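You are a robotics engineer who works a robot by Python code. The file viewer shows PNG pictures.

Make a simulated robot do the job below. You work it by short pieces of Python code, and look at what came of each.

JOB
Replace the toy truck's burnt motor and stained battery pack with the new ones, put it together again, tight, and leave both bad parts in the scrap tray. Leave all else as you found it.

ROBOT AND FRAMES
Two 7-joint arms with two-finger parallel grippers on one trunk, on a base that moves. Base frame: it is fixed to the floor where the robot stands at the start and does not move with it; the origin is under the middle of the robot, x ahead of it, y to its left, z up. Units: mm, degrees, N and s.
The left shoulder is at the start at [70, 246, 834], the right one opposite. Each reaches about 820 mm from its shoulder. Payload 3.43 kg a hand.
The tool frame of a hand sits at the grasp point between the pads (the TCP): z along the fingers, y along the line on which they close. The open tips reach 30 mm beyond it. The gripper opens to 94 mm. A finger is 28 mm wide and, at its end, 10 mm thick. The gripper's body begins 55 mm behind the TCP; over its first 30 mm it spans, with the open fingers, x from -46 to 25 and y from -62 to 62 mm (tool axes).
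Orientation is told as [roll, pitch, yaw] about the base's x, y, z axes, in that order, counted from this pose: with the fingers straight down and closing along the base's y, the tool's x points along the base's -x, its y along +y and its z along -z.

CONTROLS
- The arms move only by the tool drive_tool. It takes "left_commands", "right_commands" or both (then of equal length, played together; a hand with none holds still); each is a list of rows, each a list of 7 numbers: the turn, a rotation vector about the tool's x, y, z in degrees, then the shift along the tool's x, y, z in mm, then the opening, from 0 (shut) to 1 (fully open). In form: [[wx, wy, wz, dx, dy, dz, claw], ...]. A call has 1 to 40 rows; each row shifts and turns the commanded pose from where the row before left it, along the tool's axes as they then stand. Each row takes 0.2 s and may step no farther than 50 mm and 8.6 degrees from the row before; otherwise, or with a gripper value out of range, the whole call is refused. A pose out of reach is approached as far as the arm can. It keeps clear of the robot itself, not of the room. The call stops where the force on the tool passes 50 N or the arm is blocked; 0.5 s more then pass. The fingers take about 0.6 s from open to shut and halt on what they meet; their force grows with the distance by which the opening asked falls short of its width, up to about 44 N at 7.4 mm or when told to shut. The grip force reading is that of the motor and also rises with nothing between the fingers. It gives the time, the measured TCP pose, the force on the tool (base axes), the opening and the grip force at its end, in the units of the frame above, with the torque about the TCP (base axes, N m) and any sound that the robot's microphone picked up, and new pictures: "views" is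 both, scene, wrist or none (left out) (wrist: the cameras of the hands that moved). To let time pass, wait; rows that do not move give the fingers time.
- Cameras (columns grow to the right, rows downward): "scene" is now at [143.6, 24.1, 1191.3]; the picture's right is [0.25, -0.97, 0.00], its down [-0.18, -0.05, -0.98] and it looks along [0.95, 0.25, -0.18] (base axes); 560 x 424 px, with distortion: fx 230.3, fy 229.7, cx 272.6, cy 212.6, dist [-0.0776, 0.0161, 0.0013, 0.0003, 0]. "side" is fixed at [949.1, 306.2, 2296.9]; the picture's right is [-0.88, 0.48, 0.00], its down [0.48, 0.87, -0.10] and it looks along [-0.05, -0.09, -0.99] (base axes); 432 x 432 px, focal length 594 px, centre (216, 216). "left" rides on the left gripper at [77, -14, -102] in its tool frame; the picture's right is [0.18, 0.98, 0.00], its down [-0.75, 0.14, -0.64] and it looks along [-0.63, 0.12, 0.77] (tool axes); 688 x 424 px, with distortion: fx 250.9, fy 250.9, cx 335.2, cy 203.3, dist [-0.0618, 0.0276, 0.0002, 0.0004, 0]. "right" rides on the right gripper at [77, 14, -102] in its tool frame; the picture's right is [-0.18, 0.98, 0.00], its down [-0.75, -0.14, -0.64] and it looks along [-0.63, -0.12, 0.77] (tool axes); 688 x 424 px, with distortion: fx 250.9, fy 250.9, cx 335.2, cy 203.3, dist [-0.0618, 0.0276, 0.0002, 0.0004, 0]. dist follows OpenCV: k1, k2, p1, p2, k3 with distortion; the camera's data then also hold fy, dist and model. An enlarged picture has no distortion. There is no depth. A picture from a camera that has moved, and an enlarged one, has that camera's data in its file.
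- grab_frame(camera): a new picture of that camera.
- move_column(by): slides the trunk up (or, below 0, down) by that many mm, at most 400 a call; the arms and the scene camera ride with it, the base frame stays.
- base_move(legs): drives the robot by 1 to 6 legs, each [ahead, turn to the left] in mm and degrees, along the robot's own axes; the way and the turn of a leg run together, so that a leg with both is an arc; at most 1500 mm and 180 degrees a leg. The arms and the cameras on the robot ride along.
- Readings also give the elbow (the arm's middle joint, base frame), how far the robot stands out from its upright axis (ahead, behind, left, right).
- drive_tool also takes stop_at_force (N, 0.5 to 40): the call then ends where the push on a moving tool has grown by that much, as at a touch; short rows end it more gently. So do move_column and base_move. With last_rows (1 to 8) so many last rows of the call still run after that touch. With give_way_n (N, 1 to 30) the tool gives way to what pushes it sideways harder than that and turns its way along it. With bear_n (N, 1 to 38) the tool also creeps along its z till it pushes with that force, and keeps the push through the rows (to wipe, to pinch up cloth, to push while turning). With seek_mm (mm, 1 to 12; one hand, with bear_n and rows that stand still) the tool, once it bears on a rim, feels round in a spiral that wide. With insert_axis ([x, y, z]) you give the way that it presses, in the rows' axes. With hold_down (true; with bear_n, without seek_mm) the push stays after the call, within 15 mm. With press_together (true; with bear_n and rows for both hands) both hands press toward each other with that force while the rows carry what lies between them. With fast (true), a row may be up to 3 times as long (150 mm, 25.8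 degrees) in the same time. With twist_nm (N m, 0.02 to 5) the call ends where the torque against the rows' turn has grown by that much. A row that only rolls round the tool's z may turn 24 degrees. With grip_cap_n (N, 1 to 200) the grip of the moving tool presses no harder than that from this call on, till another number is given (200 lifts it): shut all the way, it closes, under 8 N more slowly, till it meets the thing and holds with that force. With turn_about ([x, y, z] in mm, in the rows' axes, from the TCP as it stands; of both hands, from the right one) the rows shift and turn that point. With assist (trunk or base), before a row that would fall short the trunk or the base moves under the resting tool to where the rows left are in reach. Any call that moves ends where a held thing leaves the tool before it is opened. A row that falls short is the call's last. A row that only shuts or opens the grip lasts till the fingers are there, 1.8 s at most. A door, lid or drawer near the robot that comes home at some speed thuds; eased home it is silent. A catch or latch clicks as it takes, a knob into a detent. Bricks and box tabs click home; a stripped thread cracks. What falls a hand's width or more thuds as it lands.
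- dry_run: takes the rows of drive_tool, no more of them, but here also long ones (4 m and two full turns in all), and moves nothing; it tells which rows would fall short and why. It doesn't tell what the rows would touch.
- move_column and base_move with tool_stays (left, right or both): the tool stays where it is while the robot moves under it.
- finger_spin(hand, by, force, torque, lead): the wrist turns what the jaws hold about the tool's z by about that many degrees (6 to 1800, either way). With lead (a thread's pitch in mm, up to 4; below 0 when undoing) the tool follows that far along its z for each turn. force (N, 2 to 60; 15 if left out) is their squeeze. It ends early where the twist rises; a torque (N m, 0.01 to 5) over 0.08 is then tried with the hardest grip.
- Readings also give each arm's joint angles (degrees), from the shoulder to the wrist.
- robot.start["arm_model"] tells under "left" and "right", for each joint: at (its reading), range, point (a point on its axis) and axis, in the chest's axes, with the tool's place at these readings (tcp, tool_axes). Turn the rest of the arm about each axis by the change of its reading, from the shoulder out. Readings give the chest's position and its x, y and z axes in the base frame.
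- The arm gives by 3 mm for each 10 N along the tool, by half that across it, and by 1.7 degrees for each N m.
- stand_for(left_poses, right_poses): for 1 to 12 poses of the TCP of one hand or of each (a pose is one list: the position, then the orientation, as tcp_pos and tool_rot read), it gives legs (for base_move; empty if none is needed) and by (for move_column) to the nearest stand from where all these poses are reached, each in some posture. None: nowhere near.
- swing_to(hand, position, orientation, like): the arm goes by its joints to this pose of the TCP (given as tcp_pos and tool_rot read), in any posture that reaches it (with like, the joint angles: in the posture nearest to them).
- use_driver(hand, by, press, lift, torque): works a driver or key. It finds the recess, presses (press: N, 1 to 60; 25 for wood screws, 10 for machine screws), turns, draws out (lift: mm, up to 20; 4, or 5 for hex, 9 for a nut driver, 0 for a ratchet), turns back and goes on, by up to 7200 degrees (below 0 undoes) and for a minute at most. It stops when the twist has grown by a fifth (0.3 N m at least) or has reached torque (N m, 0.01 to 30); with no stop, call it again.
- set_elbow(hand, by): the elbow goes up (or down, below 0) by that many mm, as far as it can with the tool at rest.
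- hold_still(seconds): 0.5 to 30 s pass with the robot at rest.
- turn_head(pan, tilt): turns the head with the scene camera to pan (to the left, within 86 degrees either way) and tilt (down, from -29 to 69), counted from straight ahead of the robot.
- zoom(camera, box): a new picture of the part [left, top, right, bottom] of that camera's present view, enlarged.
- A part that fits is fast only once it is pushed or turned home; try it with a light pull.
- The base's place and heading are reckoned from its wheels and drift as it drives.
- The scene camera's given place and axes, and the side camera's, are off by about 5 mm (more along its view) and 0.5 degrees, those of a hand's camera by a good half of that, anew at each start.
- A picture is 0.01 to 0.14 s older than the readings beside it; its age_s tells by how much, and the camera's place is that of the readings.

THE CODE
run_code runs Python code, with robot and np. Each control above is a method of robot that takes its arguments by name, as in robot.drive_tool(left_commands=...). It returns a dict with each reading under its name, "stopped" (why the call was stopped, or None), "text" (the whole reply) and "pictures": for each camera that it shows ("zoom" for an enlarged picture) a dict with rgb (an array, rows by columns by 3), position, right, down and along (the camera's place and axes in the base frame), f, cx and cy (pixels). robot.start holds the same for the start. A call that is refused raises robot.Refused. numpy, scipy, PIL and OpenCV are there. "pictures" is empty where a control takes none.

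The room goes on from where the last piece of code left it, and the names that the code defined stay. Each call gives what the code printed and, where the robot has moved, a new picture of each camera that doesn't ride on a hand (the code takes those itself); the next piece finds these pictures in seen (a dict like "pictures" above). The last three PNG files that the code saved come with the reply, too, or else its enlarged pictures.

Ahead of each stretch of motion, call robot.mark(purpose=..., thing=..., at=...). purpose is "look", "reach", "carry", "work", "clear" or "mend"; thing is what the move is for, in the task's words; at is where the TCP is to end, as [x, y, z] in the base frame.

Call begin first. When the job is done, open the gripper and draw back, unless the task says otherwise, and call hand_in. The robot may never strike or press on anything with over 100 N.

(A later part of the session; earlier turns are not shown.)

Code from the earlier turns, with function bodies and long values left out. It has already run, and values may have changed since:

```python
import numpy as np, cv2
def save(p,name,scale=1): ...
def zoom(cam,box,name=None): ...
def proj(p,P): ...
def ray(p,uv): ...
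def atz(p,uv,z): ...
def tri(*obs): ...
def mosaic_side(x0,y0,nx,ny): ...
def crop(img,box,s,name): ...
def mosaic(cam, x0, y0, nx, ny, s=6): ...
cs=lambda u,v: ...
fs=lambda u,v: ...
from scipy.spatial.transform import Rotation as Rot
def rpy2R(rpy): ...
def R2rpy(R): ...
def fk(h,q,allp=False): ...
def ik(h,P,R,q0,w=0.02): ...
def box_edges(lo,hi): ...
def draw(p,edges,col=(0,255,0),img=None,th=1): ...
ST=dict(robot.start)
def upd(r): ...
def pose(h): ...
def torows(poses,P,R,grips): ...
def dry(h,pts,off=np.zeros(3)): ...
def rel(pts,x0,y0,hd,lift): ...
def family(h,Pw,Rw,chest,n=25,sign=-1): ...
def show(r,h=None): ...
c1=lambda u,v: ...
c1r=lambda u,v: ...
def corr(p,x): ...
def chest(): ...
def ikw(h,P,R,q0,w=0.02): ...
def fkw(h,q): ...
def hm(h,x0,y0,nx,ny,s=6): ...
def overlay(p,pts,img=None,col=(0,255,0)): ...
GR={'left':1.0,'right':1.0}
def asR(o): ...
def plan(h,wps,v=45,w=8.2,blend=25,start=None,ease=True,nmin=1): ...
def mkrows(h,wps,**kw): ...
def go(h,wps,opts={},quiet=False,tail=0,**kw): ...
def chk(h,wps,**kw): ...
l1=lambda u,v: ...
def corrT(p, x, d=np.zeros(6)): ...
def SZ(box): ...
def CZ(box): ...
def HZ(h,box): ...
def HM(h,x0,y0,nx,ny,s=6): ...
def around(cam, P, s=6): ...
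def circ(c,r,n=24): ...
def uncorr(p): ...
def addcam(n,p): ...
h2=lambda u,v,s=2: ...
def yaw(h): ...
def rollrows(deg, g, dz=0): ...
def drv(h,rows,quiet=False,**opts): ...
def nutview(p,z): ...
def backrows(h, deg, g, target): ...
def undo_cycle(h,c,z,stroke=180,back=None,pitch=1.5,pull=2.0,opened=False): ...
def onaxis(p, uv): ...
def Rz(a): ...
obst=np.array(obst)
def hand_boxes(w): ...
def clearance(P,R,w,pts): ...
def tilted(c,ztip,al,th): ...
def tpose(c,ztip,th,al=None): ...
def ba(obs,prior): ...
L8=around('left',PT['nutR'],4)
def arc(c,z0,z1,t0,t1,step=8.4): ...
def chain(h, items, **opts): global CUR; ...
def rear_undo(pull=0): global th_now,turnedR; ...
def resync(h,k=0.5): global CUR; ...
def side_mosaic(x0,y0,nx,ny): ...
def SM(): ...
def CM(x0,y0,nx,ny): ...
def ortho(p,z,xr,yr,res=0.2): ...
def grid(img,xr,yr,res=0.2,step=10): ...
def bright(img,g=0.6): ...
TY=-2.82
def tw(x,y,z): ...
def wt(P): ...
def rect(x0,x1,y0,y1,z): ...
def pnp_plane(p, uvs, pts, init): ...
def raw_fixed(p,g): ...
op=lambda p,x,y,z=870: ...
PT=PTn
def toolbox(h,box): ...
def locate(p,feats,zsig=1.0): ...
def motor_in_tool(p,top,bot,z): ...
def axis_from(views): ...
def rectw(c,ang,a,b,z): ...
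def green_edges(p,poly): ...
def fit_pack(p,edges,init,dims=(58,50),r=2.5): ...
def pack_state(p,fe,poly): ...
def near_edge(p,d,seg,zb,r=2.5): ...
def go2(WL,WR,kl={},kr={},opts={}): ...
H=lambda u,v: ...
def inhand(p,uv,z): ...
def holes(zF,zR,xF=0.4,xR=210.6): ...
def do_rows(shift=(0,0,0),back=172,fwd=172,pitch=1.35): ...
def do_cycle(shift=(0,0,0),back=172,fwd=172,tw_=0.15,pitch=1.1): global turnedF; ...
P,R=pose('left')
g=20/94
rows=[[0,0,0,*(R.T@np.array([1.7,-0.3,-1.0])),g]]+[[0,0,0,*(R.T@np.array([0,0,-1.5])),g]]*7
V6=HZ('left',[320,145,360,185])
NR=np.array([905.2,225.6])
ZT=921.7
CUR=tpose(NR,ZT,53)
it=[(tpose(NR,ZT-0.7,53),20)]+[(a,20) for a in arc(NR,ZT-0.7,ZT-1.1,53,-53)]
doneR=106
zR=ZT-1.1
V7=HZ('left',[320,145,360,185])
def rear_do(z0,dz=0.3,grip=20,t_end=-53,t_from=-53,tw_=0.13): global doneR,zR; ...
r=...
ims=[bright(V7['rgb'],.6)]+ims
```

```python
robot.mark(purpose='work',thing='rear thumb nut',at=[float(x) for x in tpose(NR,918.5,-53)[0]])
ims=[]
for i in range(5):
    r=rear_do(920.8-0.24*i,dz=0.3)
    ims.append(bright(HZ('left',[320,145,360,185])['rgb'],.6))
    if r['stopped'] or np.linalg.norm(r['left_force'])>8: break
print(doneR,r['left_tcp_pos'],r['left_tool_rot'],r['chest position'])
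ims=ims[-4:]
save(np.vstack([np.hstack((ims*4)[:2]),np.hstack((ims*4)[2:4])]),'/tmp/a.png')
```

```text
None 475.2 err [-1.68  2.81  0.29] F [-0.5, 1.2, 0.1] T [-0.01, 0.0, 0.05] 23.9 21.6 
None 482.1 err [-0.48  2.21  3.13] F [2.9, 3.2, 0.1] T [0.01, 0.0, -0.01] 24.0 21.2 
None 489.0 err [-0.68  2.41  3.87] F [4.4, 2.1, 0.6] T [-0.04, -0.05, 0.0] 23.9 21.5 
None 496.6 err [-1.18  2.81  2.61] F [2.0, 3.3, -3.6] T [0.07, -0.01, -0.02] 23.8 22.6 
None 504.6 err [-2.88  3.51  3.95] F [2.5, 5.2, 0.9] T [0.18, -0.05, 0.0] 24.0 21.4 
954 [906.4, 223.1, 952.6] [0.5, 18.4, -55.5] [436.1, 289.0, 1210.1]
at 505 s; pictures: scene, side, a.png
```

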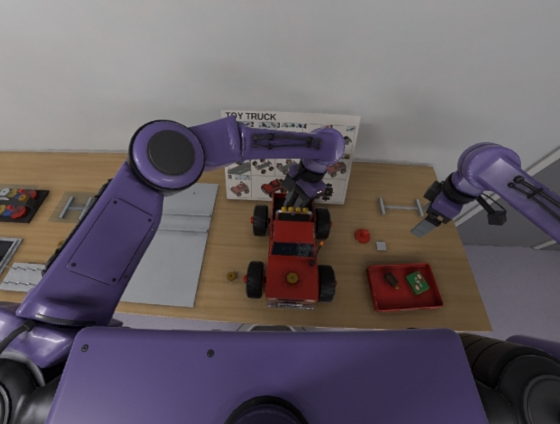

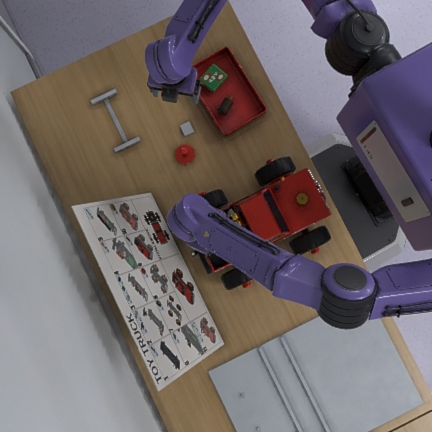

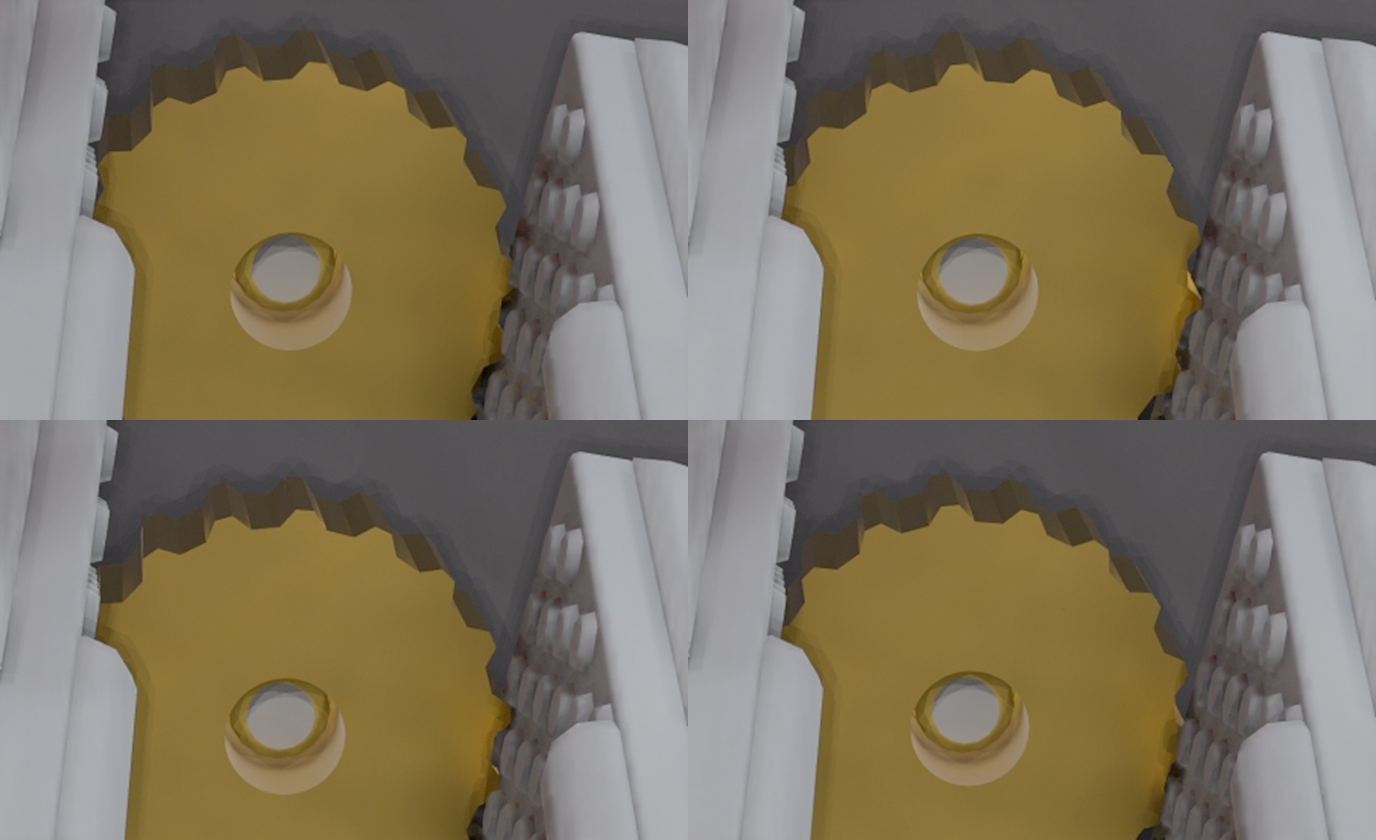

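```python
V8=HZ('left',[320,145,360,185]); P,R=pose('left')
def nutpos(p,z=None):
    """centre and height of the nut's top, from the bright hole's outline"""
    return None
for z in[927,928.5,929.6,931]:
    q=np.array([atz(V8,uv,z) for uv in [(222.5,309),(341,309),(282,251),(282,365.5)]]); c=q.mean(0)
    print(z,c,np.linalg.norm(q[0]-q[1]),np.linalg.norm(q[2]-q[3]),c-P)
for z in[931,932.3]:
    q=np.array([atz(V7,uv,z) for uv in [(238,268),(363,268),(300,208),(300,329)]]); c=q.mean(0)
    print('V7',z,c,np.linalg.norm(q[0]-q[1]),np.linalg.norm(q[2]-q[3]),c-V7['tcp'])
print(tpose(NR,0,-53)[0]-[*NR,0])
save(bright(V8['rgb'],.6),'/tmp/a.png')
```

```text
927 [906.33 224.51 927.  ] 6.863209066524389 6.823503506356785 [ -0.07   1.41 -25.6 ]
928.5 [905.97 224.75 928.5 ] 6.79306834339456 6.753768566684197 [ -0.43   1.65 -24.1 ]
929.6 [905.71 224.92 929.6 ] 6.741631813099396 6.702629610924301 [ -0.69   1.82 -23.  ]
931 [905.37 225.14 931.  ] 6.676167138178315 6.63754366722987 [ -1.03   2.04 -21.6 ]
V7 931 [905.83 225.37 931.  ] 6.874324334470089 6.8230533915165585 [ -2.97   3.87 -19.8 ]
V7 932.3 [905.52 225.56 932.3 ] 6.81043062956468 6.7596362266083245 [ -3.28   4.06 -18.5 ]
[ 4.08 -6.01 29.11]
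at 505 s; pictures: a.png
```

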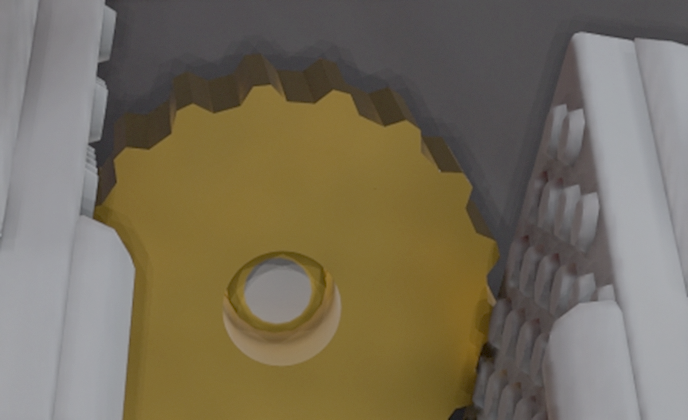

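```python
BIAS=np.array([-0.4,1.3,0.0])
def soft_sync(k=0.7):
    global CUR
    P,R=pose('left'); e=P-CUR[0]-BIAS
    dr=Rot.from_matrix(R@CUR[1].T).as_rotvec()
    CUR=(CUR[0]+k*e,Rot.from_rotvec(0.5*dr).as_matrix()@CUR[1])
robot.mark(purpose='work',thing='rear thumb nut',at=[float(x) for x in tpose(NR,918,-53)[0]])
ims=[]
for i in range(2):
    soft_sync(1.0 if i==0 else 0.6)
    r=rear_do(919.3-0.27*i,dz=0.3)
    ims.append(bright(HZ('left',[320,145,360,185])['rgb'],.6))
    if r['stopped'] or np.linalg.norm(r['left_force'])>8: break
print(doneR,r['left_tcp_pos'],r['left_tool_rot'],r['chest position'])
save(np.hstack(ims),'/tmp/a.png')
```

```text
None 512.2 err [-1.88  2.51  1.99] F [1.1, 7.2, 1.4] T [0.18, -0.01, -0.01] 24.1 21.3 
None 519.8 err [-2.18  2.61  2.06] F [-1.1, 8.5, 0.6] T [0.24, 0.0, 0.0] 24.0 21.9 
1166 [907.1, 222.2, 949.9] [0.0, 18.4, -55.8] [434.7, 289.4, 1212.4]
at 520 s; pictures: scene, side, a.png
```

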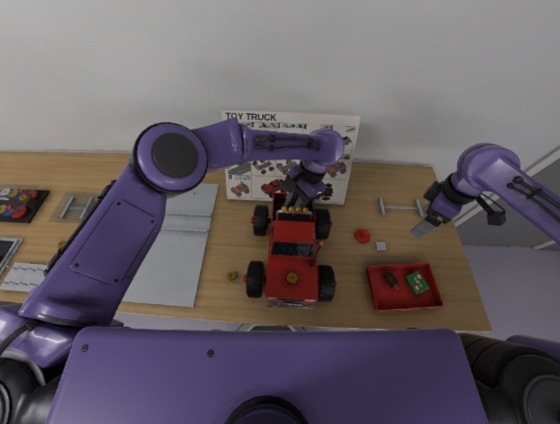

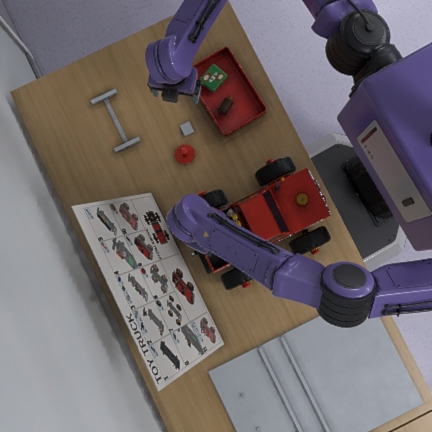

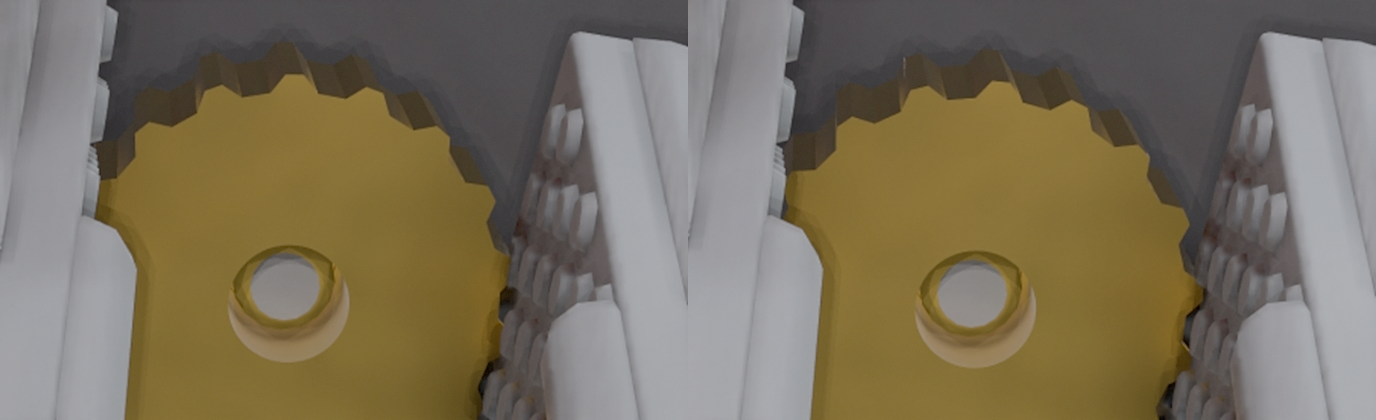

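```python
CUR=(CUR[0]+np.array([-1.1,-2.6,1.6]),CUR[1])
def rear_back(z0,t_from=-53):
    global zR
    r=chain('left',[(None,32)]+[(a,32) for a in arc(NR,zR,z0,t_from,53)]); zR=z0
    return r
robot.mark(purpose='work',thing='rear thumb nut',at=[float(x) for x in tpose(NR,918,-53)[0]])
r=rear_back(918.8)
V9=HZ('left',[320,145,360,185]); print(r['left_tcp_pos'],r['left_tool_rot'])
save(np.hstack([bright(V6['rgb'],.6),bright(V9['rgb'],.6)]),'/tmp/a.png')
```

```text
None 524.2 err [-0.85 -0.38  1.09] F [1.3, -0.3, -0.4] T [0.0, -0.01, -0.04] 32.1 0.0 
[909.0, 230.8, 949.0] [-0.1, 18.0, 50.2]
at 524 s; pictures: scene, side, a.png
```

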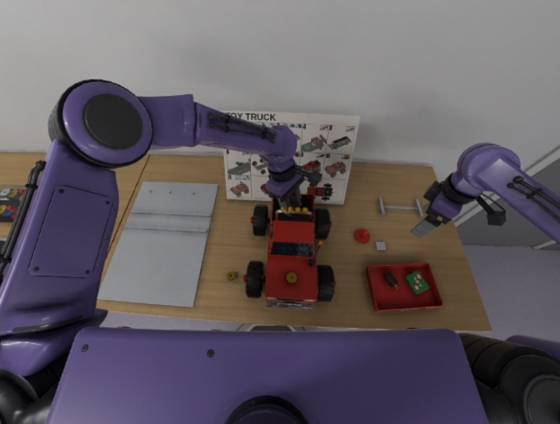

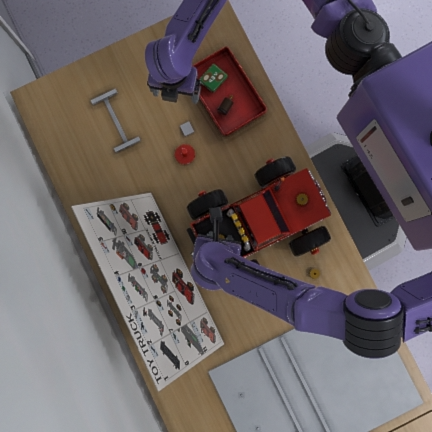

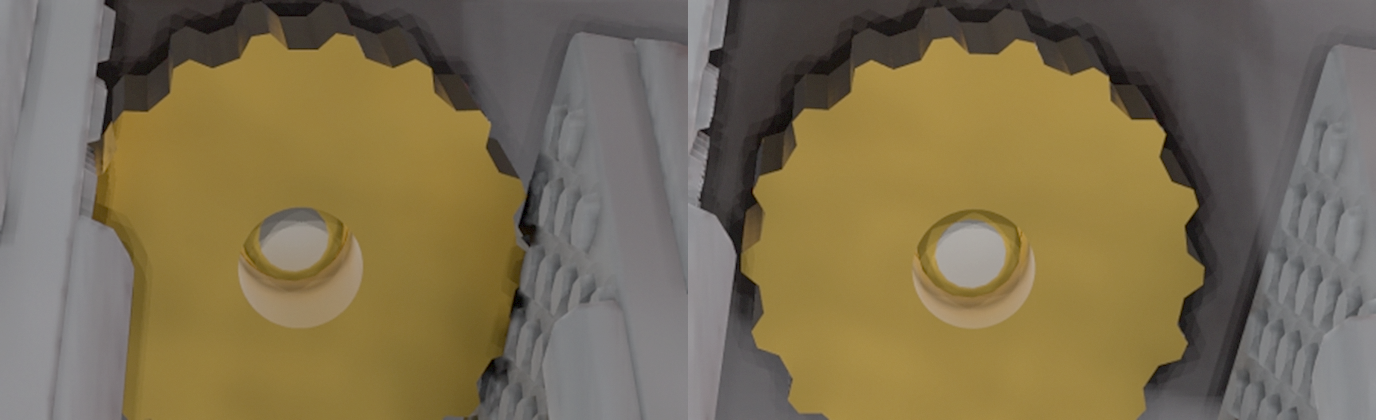

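```python
def rear_fwd(dz=0.3,grip=20,t_end=-53,tw_=0.13,pre=None):
    global doneR,zR,CUR
    if pre is not None: CUR=(CUR[0]-CUR[1]@np.array(pre),CUR[1])
    it=[(tpose(NR,zR,53),grip)]+[(a,grip) for a in arc(NR,zR,zR-dz,53,t_end)]
    r=chain('left',it,twist_nm=tw_); doneR+=53-t_end; zR-=dz
    return r
robot.mark(purpose='work',thing='rear thumb nut',at=[float(x) for x in tpose(NR,918,-53)[0]])
r=rear_fwd(pre=[0,-0.5,0.3]); a1=bright(HZ('left',[320,145,360,185])['rgb'],.6); print(doneR)
if not r['stopped']:
    r=rear_back(918.3); a2=bright(HZ('left',[320,145,360,185])['rgb'],.6); print(r['left_tcp_pos'])
    save(np.hstack([a1,a2]),'/tmp/a.png')
```

```text
None 527.7 err [-0.98 -0.39  1.69] F [2.1, 1.3, -0.7] T [-0.07, -0.06, -0.02] 24.1 20.9 
1272
None 531.2 err [-1.55  0.62  1.49] F [-0.1, -0.1, 0.0] T [-0.02, -0.02, -0.04] 31.8 0.1 
[908.3, 231.8, 948.9]
at 531 s; pictures: scene, side, a.png
```

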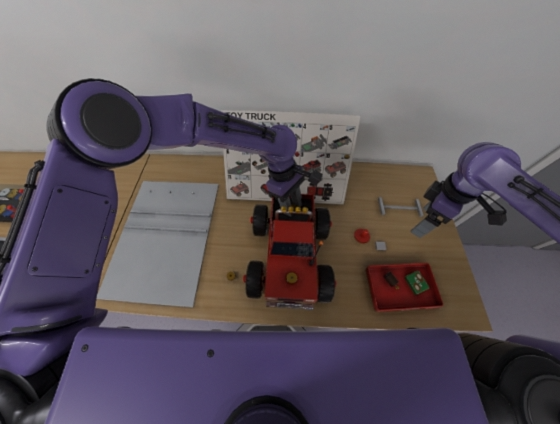

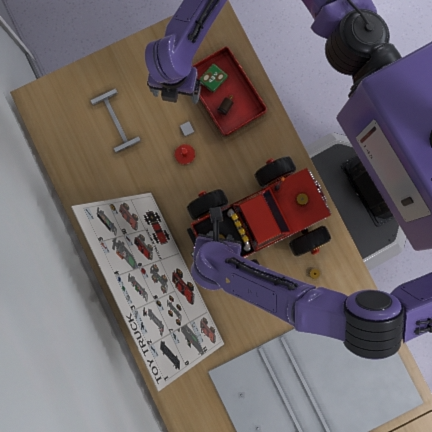

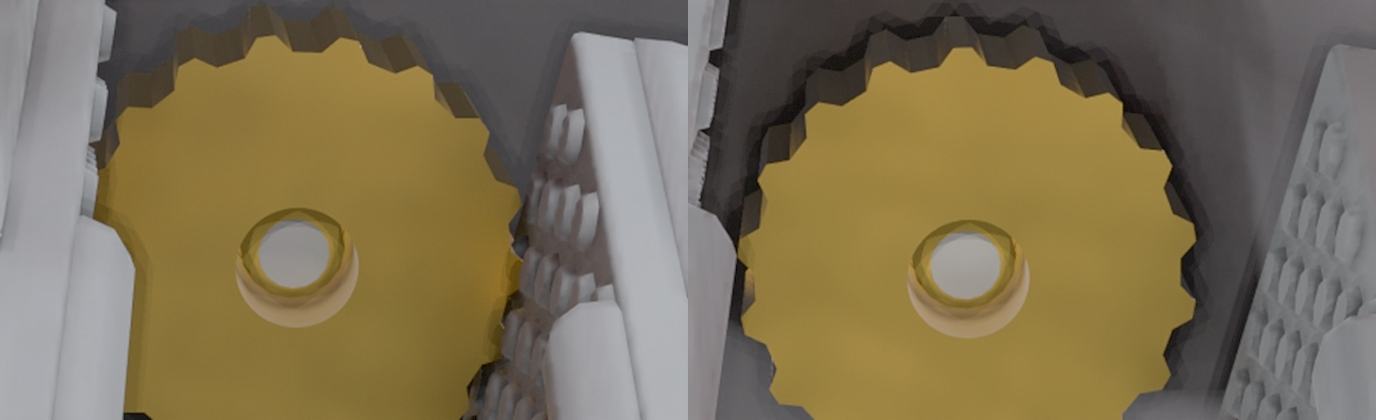

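```python
robot.mark(purpose='work',thing='rear thumb nut',at=[float(x) for x in tpose(NR,918,-53)[0]])
r=rear_fwd(pre=[-0.7,-0.7,0.8]); a1=bright(HZ('left',[320,145,360,185])['rgb'],.6); print(doneR)
if not r['stopped']:
    CUR=(CUR[0]+np.array([-0.4,0,0.4]),CUR[1])
    r=rear_back(zR); a2=bright(HZ('left',[320,145,360,185])['rgb'],.6); print(r['left_tcp_pos'])
    save(np.hstack([a1,a2]),'/tmp/a.png')
```

```text
None 534.5 err [-1.18  2.11  1.79] F [0.1, 3.6, 0.1] T [0.14, -0.03, 0.03] 23.7 22.0 
1378
None 538.0 err [-1.95 -0.18  1.99] F [0.5, 0.3, -0.1] T [-0.01, -0.02, 0.01] 31.8 0.0 
[907.9, 231.0, 949.1]
at 538 s; pictures: scene, side, a.png
```

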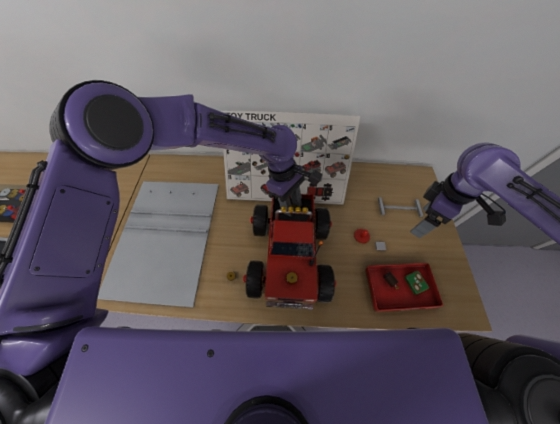

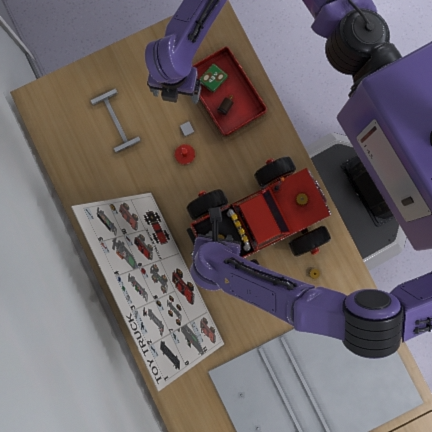

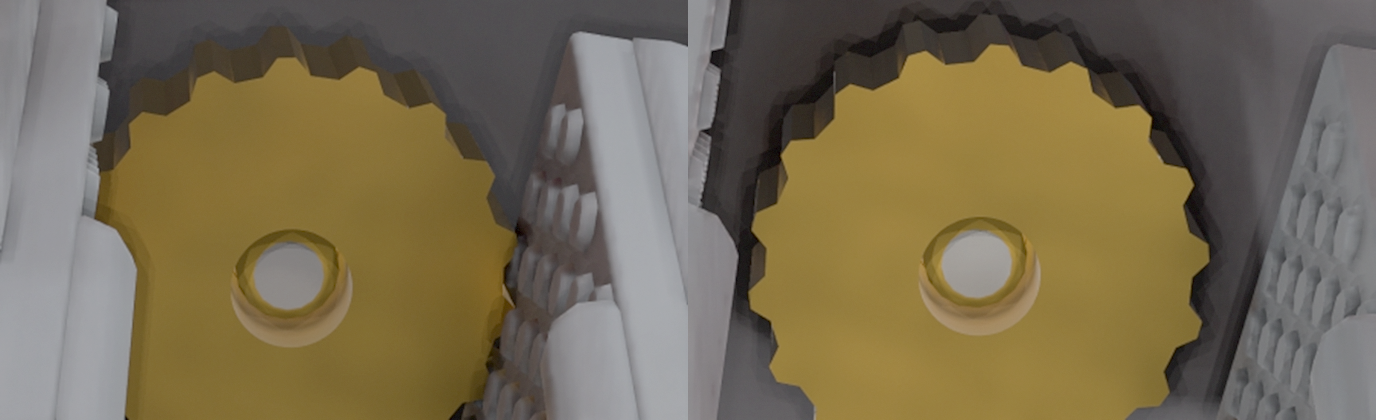

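```python
robot.mark(purpose='work',thing='rear thumb nut',at=[float(x) for x in tpose(NR,918,-53)[0]])
CUR=(CUR[0]-np.array([0.45,0.55,-1.4]),CUR[1])
it=[(tpose(NR,zR,53),30),(None,16)]+[(a,16) for a in arc(NR,zR,zR-0.3,53,-53,step=7.2)]
r=chain('left',it,twist_nm=0.22); zR-=0.3
print(r['left_tcp_pos'],r['left_tool_rot'],r.get('heard'))
V10=HZ('left',[320,145,360,185]); save(np.hstack([a2,bright(V10['rgb'],.6)]),'/tmp/a.png')
```

```text
stopped in row 13 (left hand): the torque grew by the amount asked; the commanded pose is now the measured one 541.4 err [3.02 4.01 1.49] F [-0.6, 0.4, -0.5] T [-0.01, -0.02, -0.18] 23.6 43.2 
[912.3, 223.6, 948.3] [-0.2, 18.2, -17.2] None
at 541 s; pictures: scene, side, a.png
```

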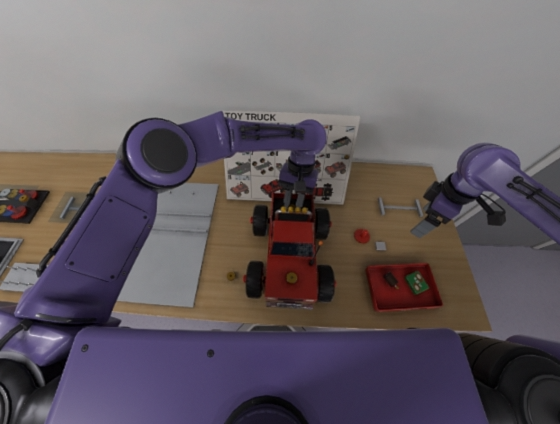

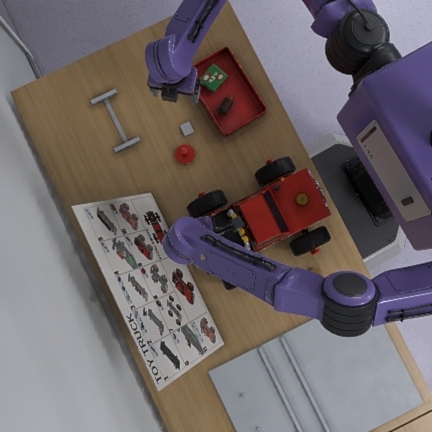

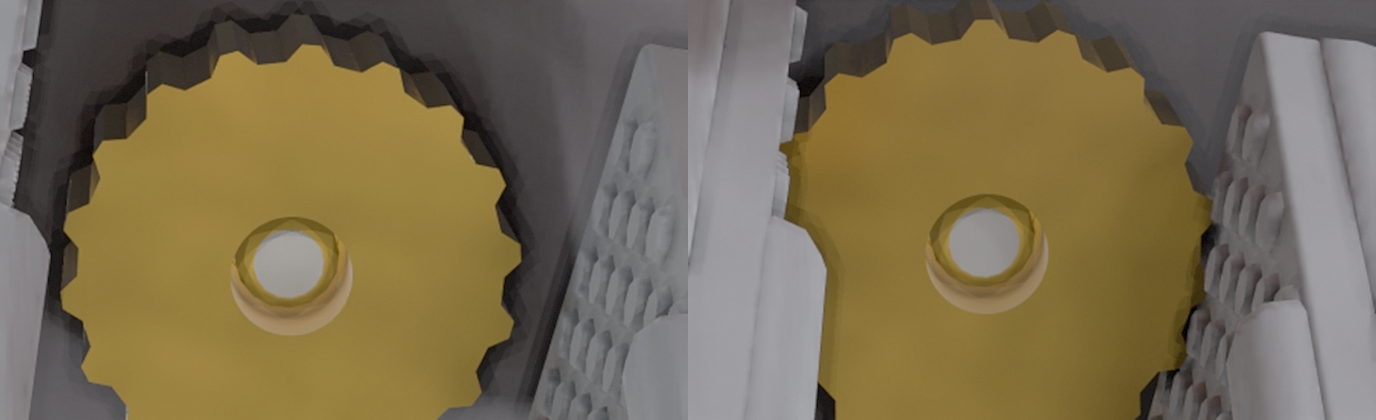

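```python
th0=ST['left_tool_rot'][2]-TY; CUR=tpose(NR,zR,th0)
robot.mark(purpose='work',thing='rear thumb nut',at=[float(x) for x in tpose(NR,zR,th0-14)[0]])
r=chain('left',[(a,16) for a in arc(NR,zR,zR,th0,th0-14,step=1.6)],twist_nm=0.52)
print(r['left_tcp_pos'],r['left_tool_rot'],r.get('heard'))
V11=HZ('left',[320,145,360,185]); save(np.hstack([bright(V10['rgb'],.6),bright(V11['rgb'],.6)]),'/tmp/a.png')
```

```text
None 544.9 err [-0.32 -0.73  1.69] F [-0.3, -2.0, 0.4] T [-0.01, -0.01, 0.15] 23.2 42.2 
[911.1, 221.1, 948.5] [-0.2, 18.3, -30.4] None
at 545 s; pictures: scene, side, a.png
```

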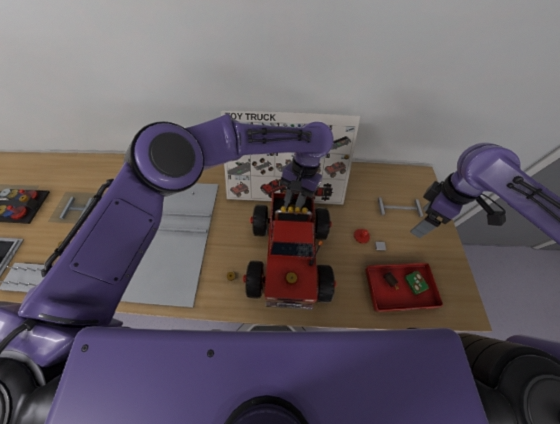

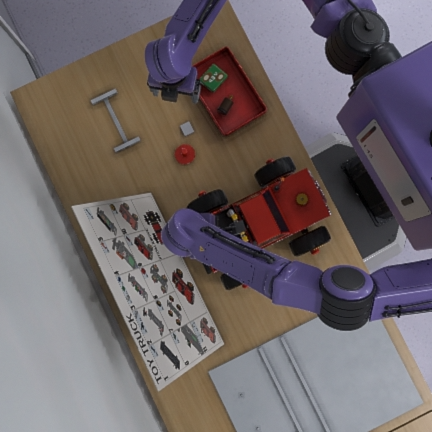

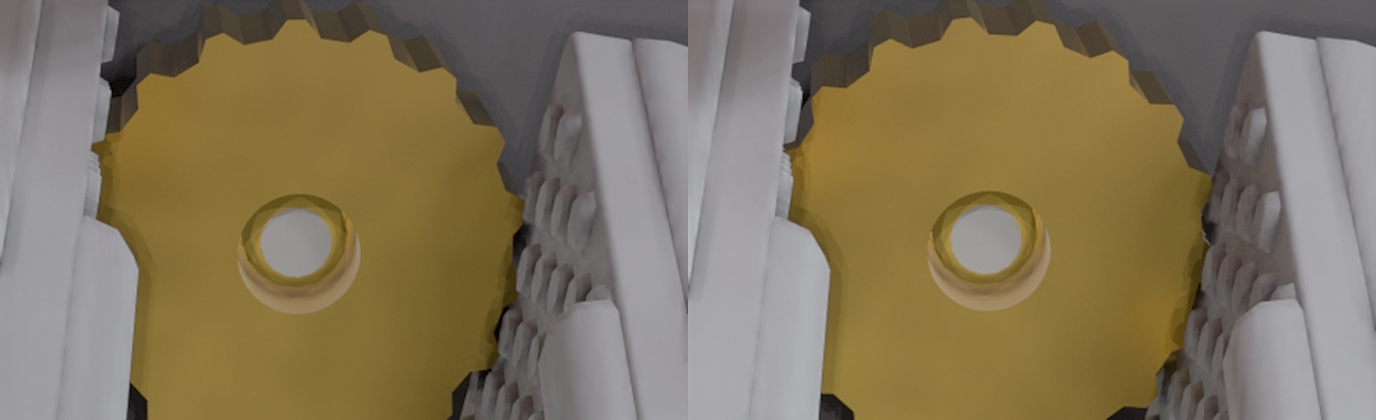

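```python
th1=th0-14
robot.mark(purpose='work',thing='rear thumb nut',at=[float(x) for x in tpose(NR,zR,th1-11)[0]])
r=chain('left',[(a,12) for a in arc(NR,zR,zR,th1,th1-11,step=1.6)],twist_nm=0.25)
print(r['left_tcp_pos'],r['left_tool_rot'],r.get('heard'))
V12=HZ('left',[320,145,360,185]); save(np.hstack([bright(V11['rgb'],.6),bright(V12['rgb'],.6)]),'/tmp/a.png')
```

```text
None 547.0 err [0.52 0.48 1.99] F [-2.9, -2.7, 0.4] T [0.02, 0.02, 0.33] 23.4 42.9 
[911.1, 221.2, 948.8] [-0.4, 18.3, -41.3] None
at 547 s; pictures: scene, side, a.png
```

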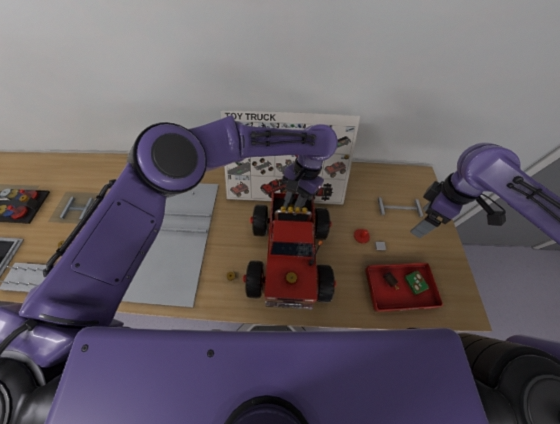

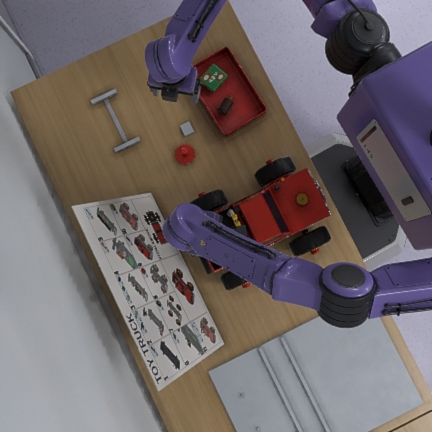

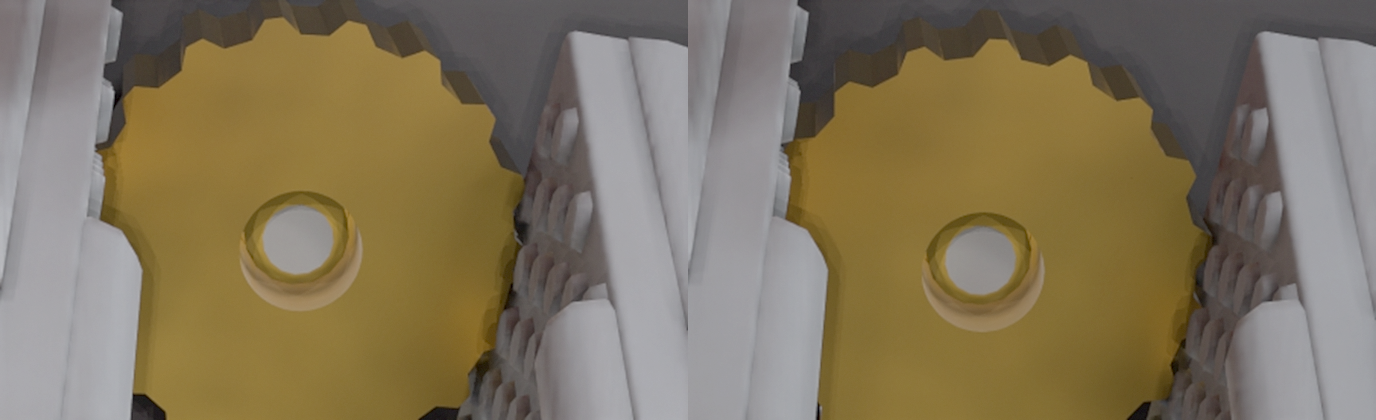

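```python
P,R=pose('left')
endP=[850,470,1070]
wps=[(P+[6,-3,60],None,36,25),(P+[8,30,115],rpy2R([0,14,-30]),60),(endP,rpy2R([0,4,-10]),85)]
GR['left']=33/94
po,gs=plan('left',wps,blend=30); print([round(float(clearance(p_,R_,g_*94,obst)),1) for (p_,R_),g_ in zip(po,gs)])
print(chk('left',wps,blend=30))
robot.mark(purpose='clear',thing='rear thumb nut',at=[float(x) for x in endP])
r=drv('left',[[0,0,0,0,0,0,33/94]],quiet=True); print(r['left_force'],r['left_torque'],r['left_gripper_width'])
V13=HZ('left',[300,120,380,200]); save(np.hstack([bright(V13['rgb'],.6),bright(L8['rgb'],.6)]),'/tmp/b.png')
r=go('left',wps,blend=30)
p=around('scene',tw(120,0,940),2.6)
img=bright(p['rgb'],.7)
for k in['ant','antbase','hoodFR','hoodFL','bedRR','bedRL','floorRR','floorRL','roofFL','roofRL','lamp1','lamp4','nutF','spare','gear']:
    u=proj(p,PT[k])[0]; cv2.circle(img,(int(round(u[0]*16)),int(round(u[1]*16))),24,(0,255,0),1,cv2.LINE_AA,4)
save(img,'/tmp/a.png',2.2)
```

```text
[25.4, 22.6, 20.5, 29.8, 37.0, 44.2, 66.4, 97.7, 134.3, 151.6]
every row is in reach
[0.2, -0.3, -0.9] [0.03, 0.01, -0.01] 33.9
stopped=None; time=551.2; Ltcp_pos=[851.3, 467.8, 1070.4]; Ltool_rot=[0.2, 3.7, -9.9]; Lforce=[0.0, 0.2, -0.4]; Ltorque=[-0.03, -0.02, 0.0]; Lgripper_width=84.4; Lgripper_force=0.1; Ljoint angles=[145.9, 36.8, 36.3, 119.8, -31.5, -76.7, 63.7]
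  extra {"left joints allow a turn about the tool's z of": [300.0, -170.0]}
at 551 s; pictures: scene, side, b.png, a.png
```

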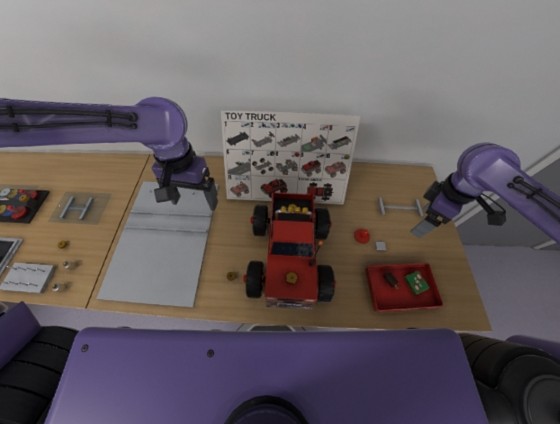

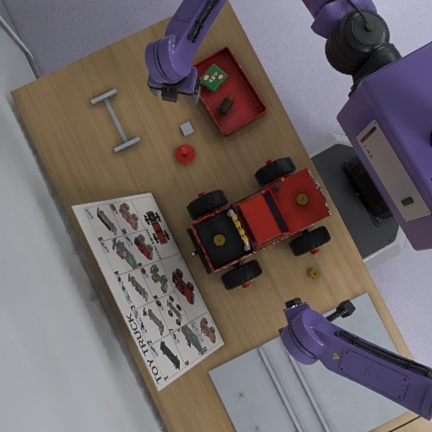

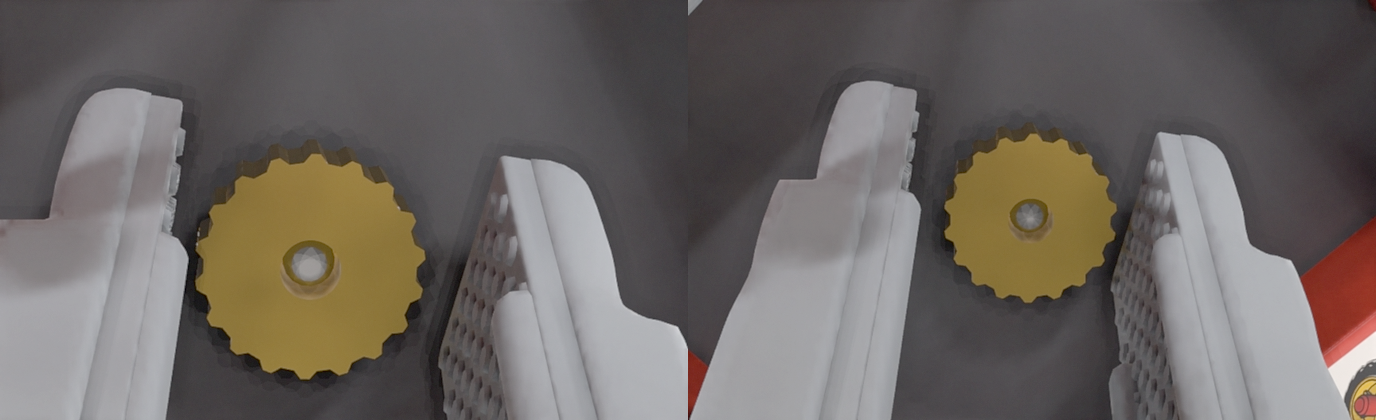

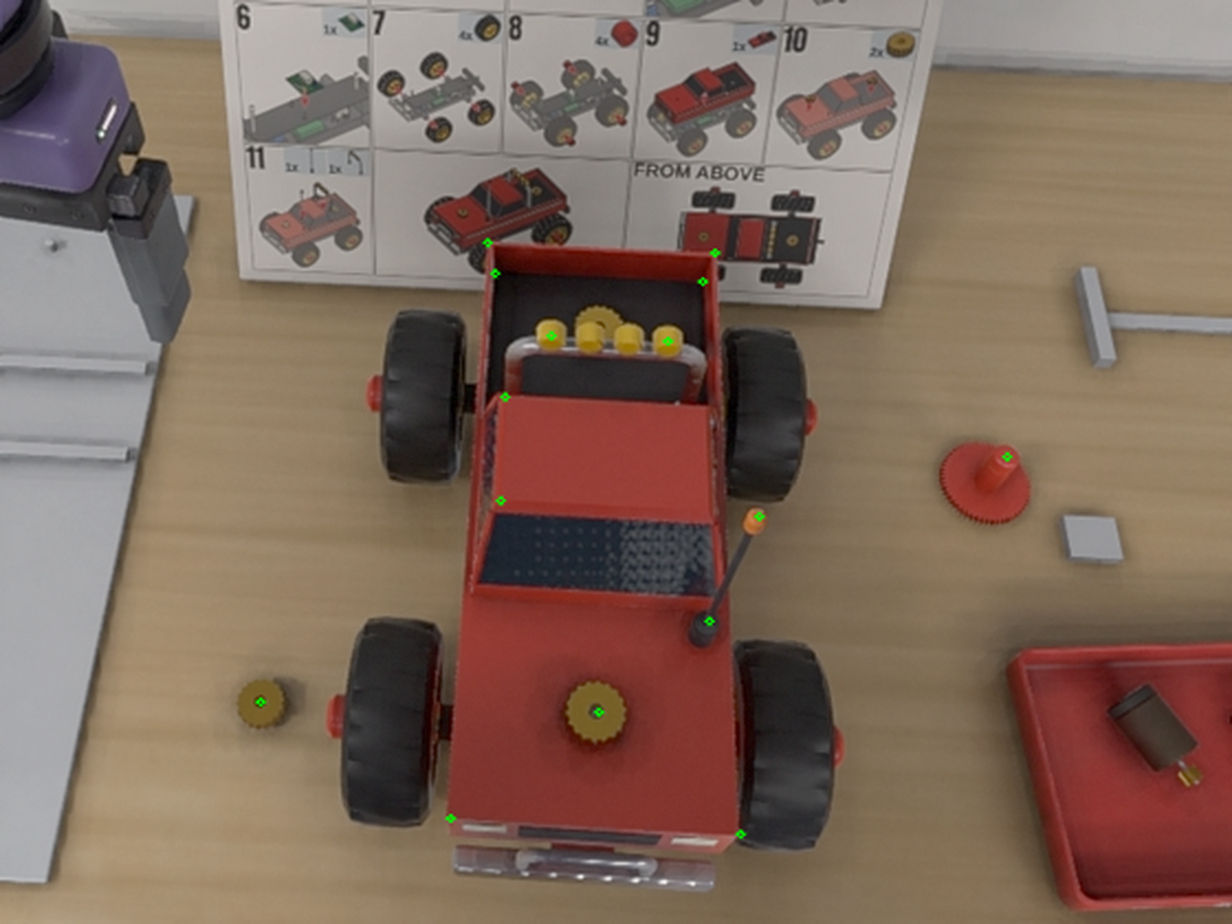

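```python
s0=robot.start['pictures']['side']['rgb']; s1=robot.grab_frame(camera='side')['pictures']['side']['rgb']
save(np.hstack([s0,s1]),'/tmp/a.png',2)
p=around('scene',np.array([715,-150,815.]),4); save(bright(p['rgb'],.7),'/tmp/b.png',2)
q=around('side',tw(110,0,930),2.6); save(bright(q['rgb'],.7),'/tmp/c.png',2)
print(ST['left_gripper_width'],ST['right_gripper_width'],ST['left_force'],ST['right_force'])
```

```text
84.4 79.1 [0.0, 0.2, -0.4] [0.8, -0.1, 0.0]
at 551 s; pictures: a.png, b.png, c.png
```

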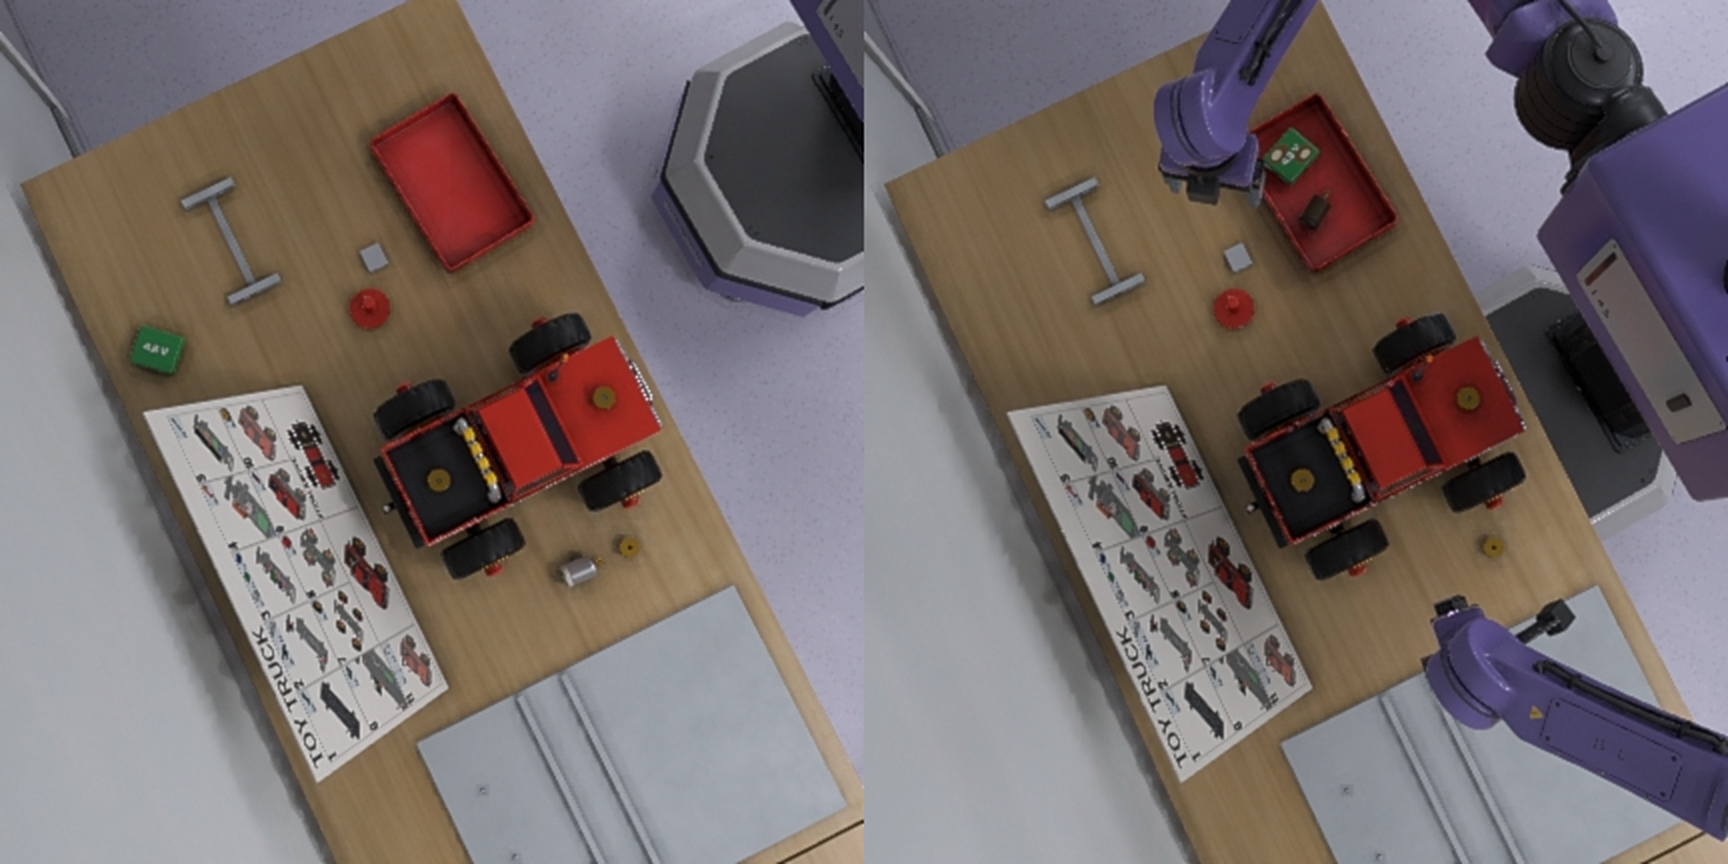

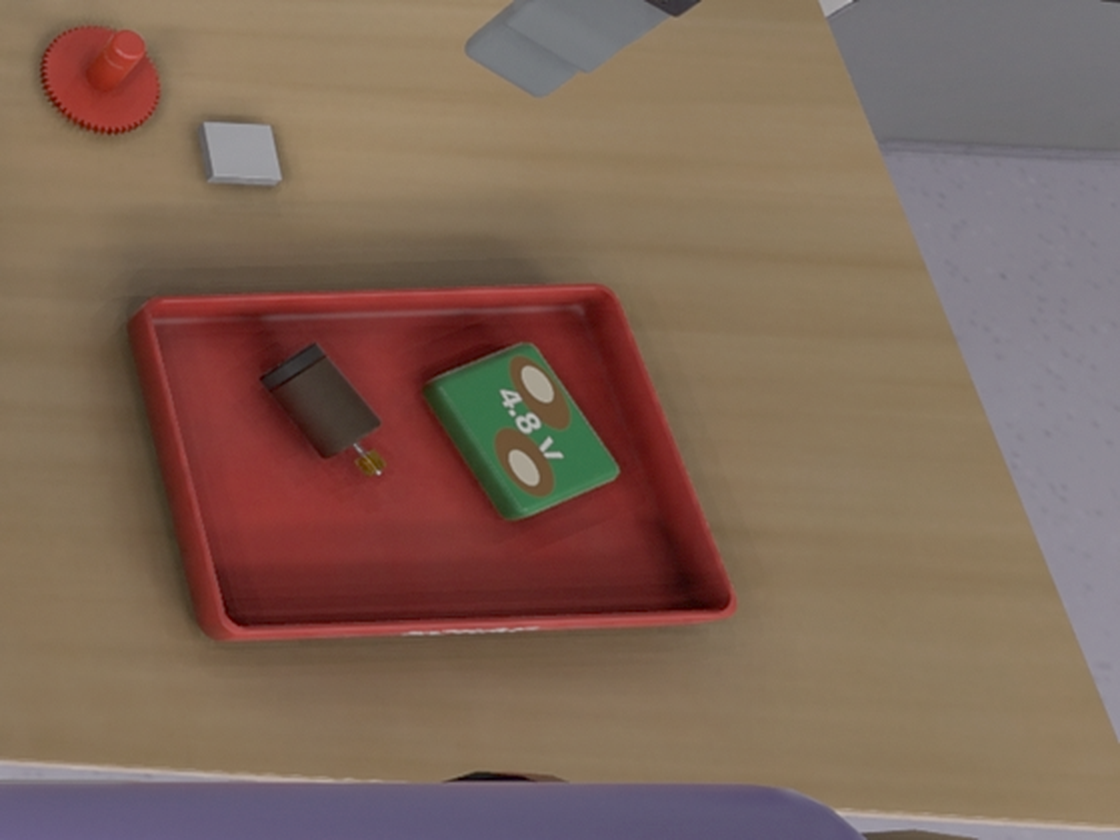

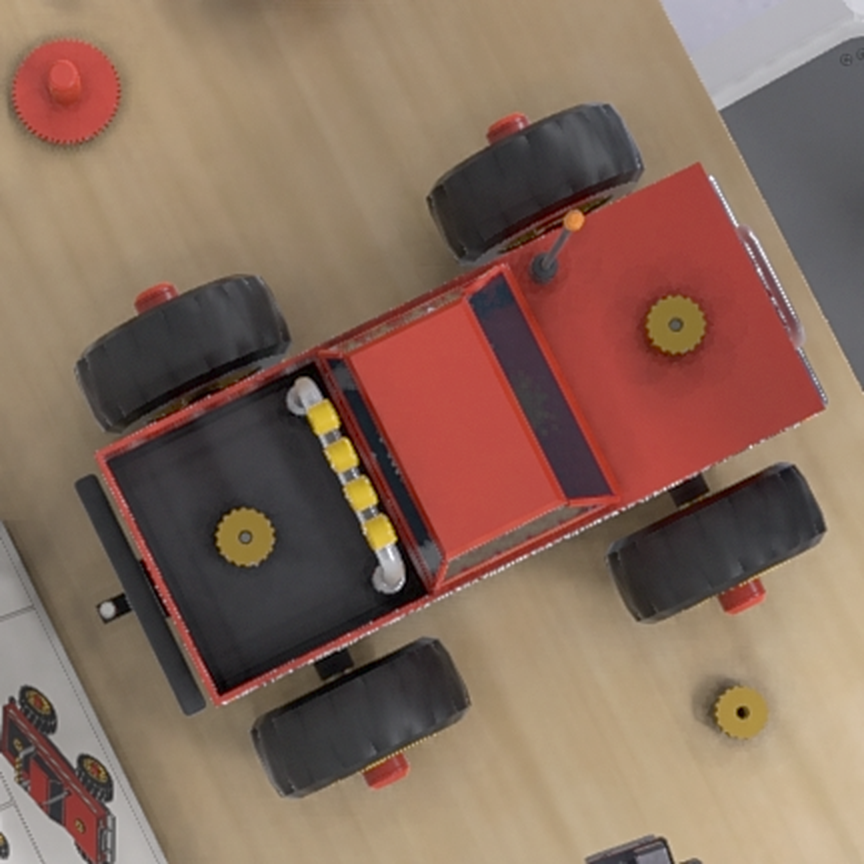

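Request:
hand_in()

```text
Handed in.
```

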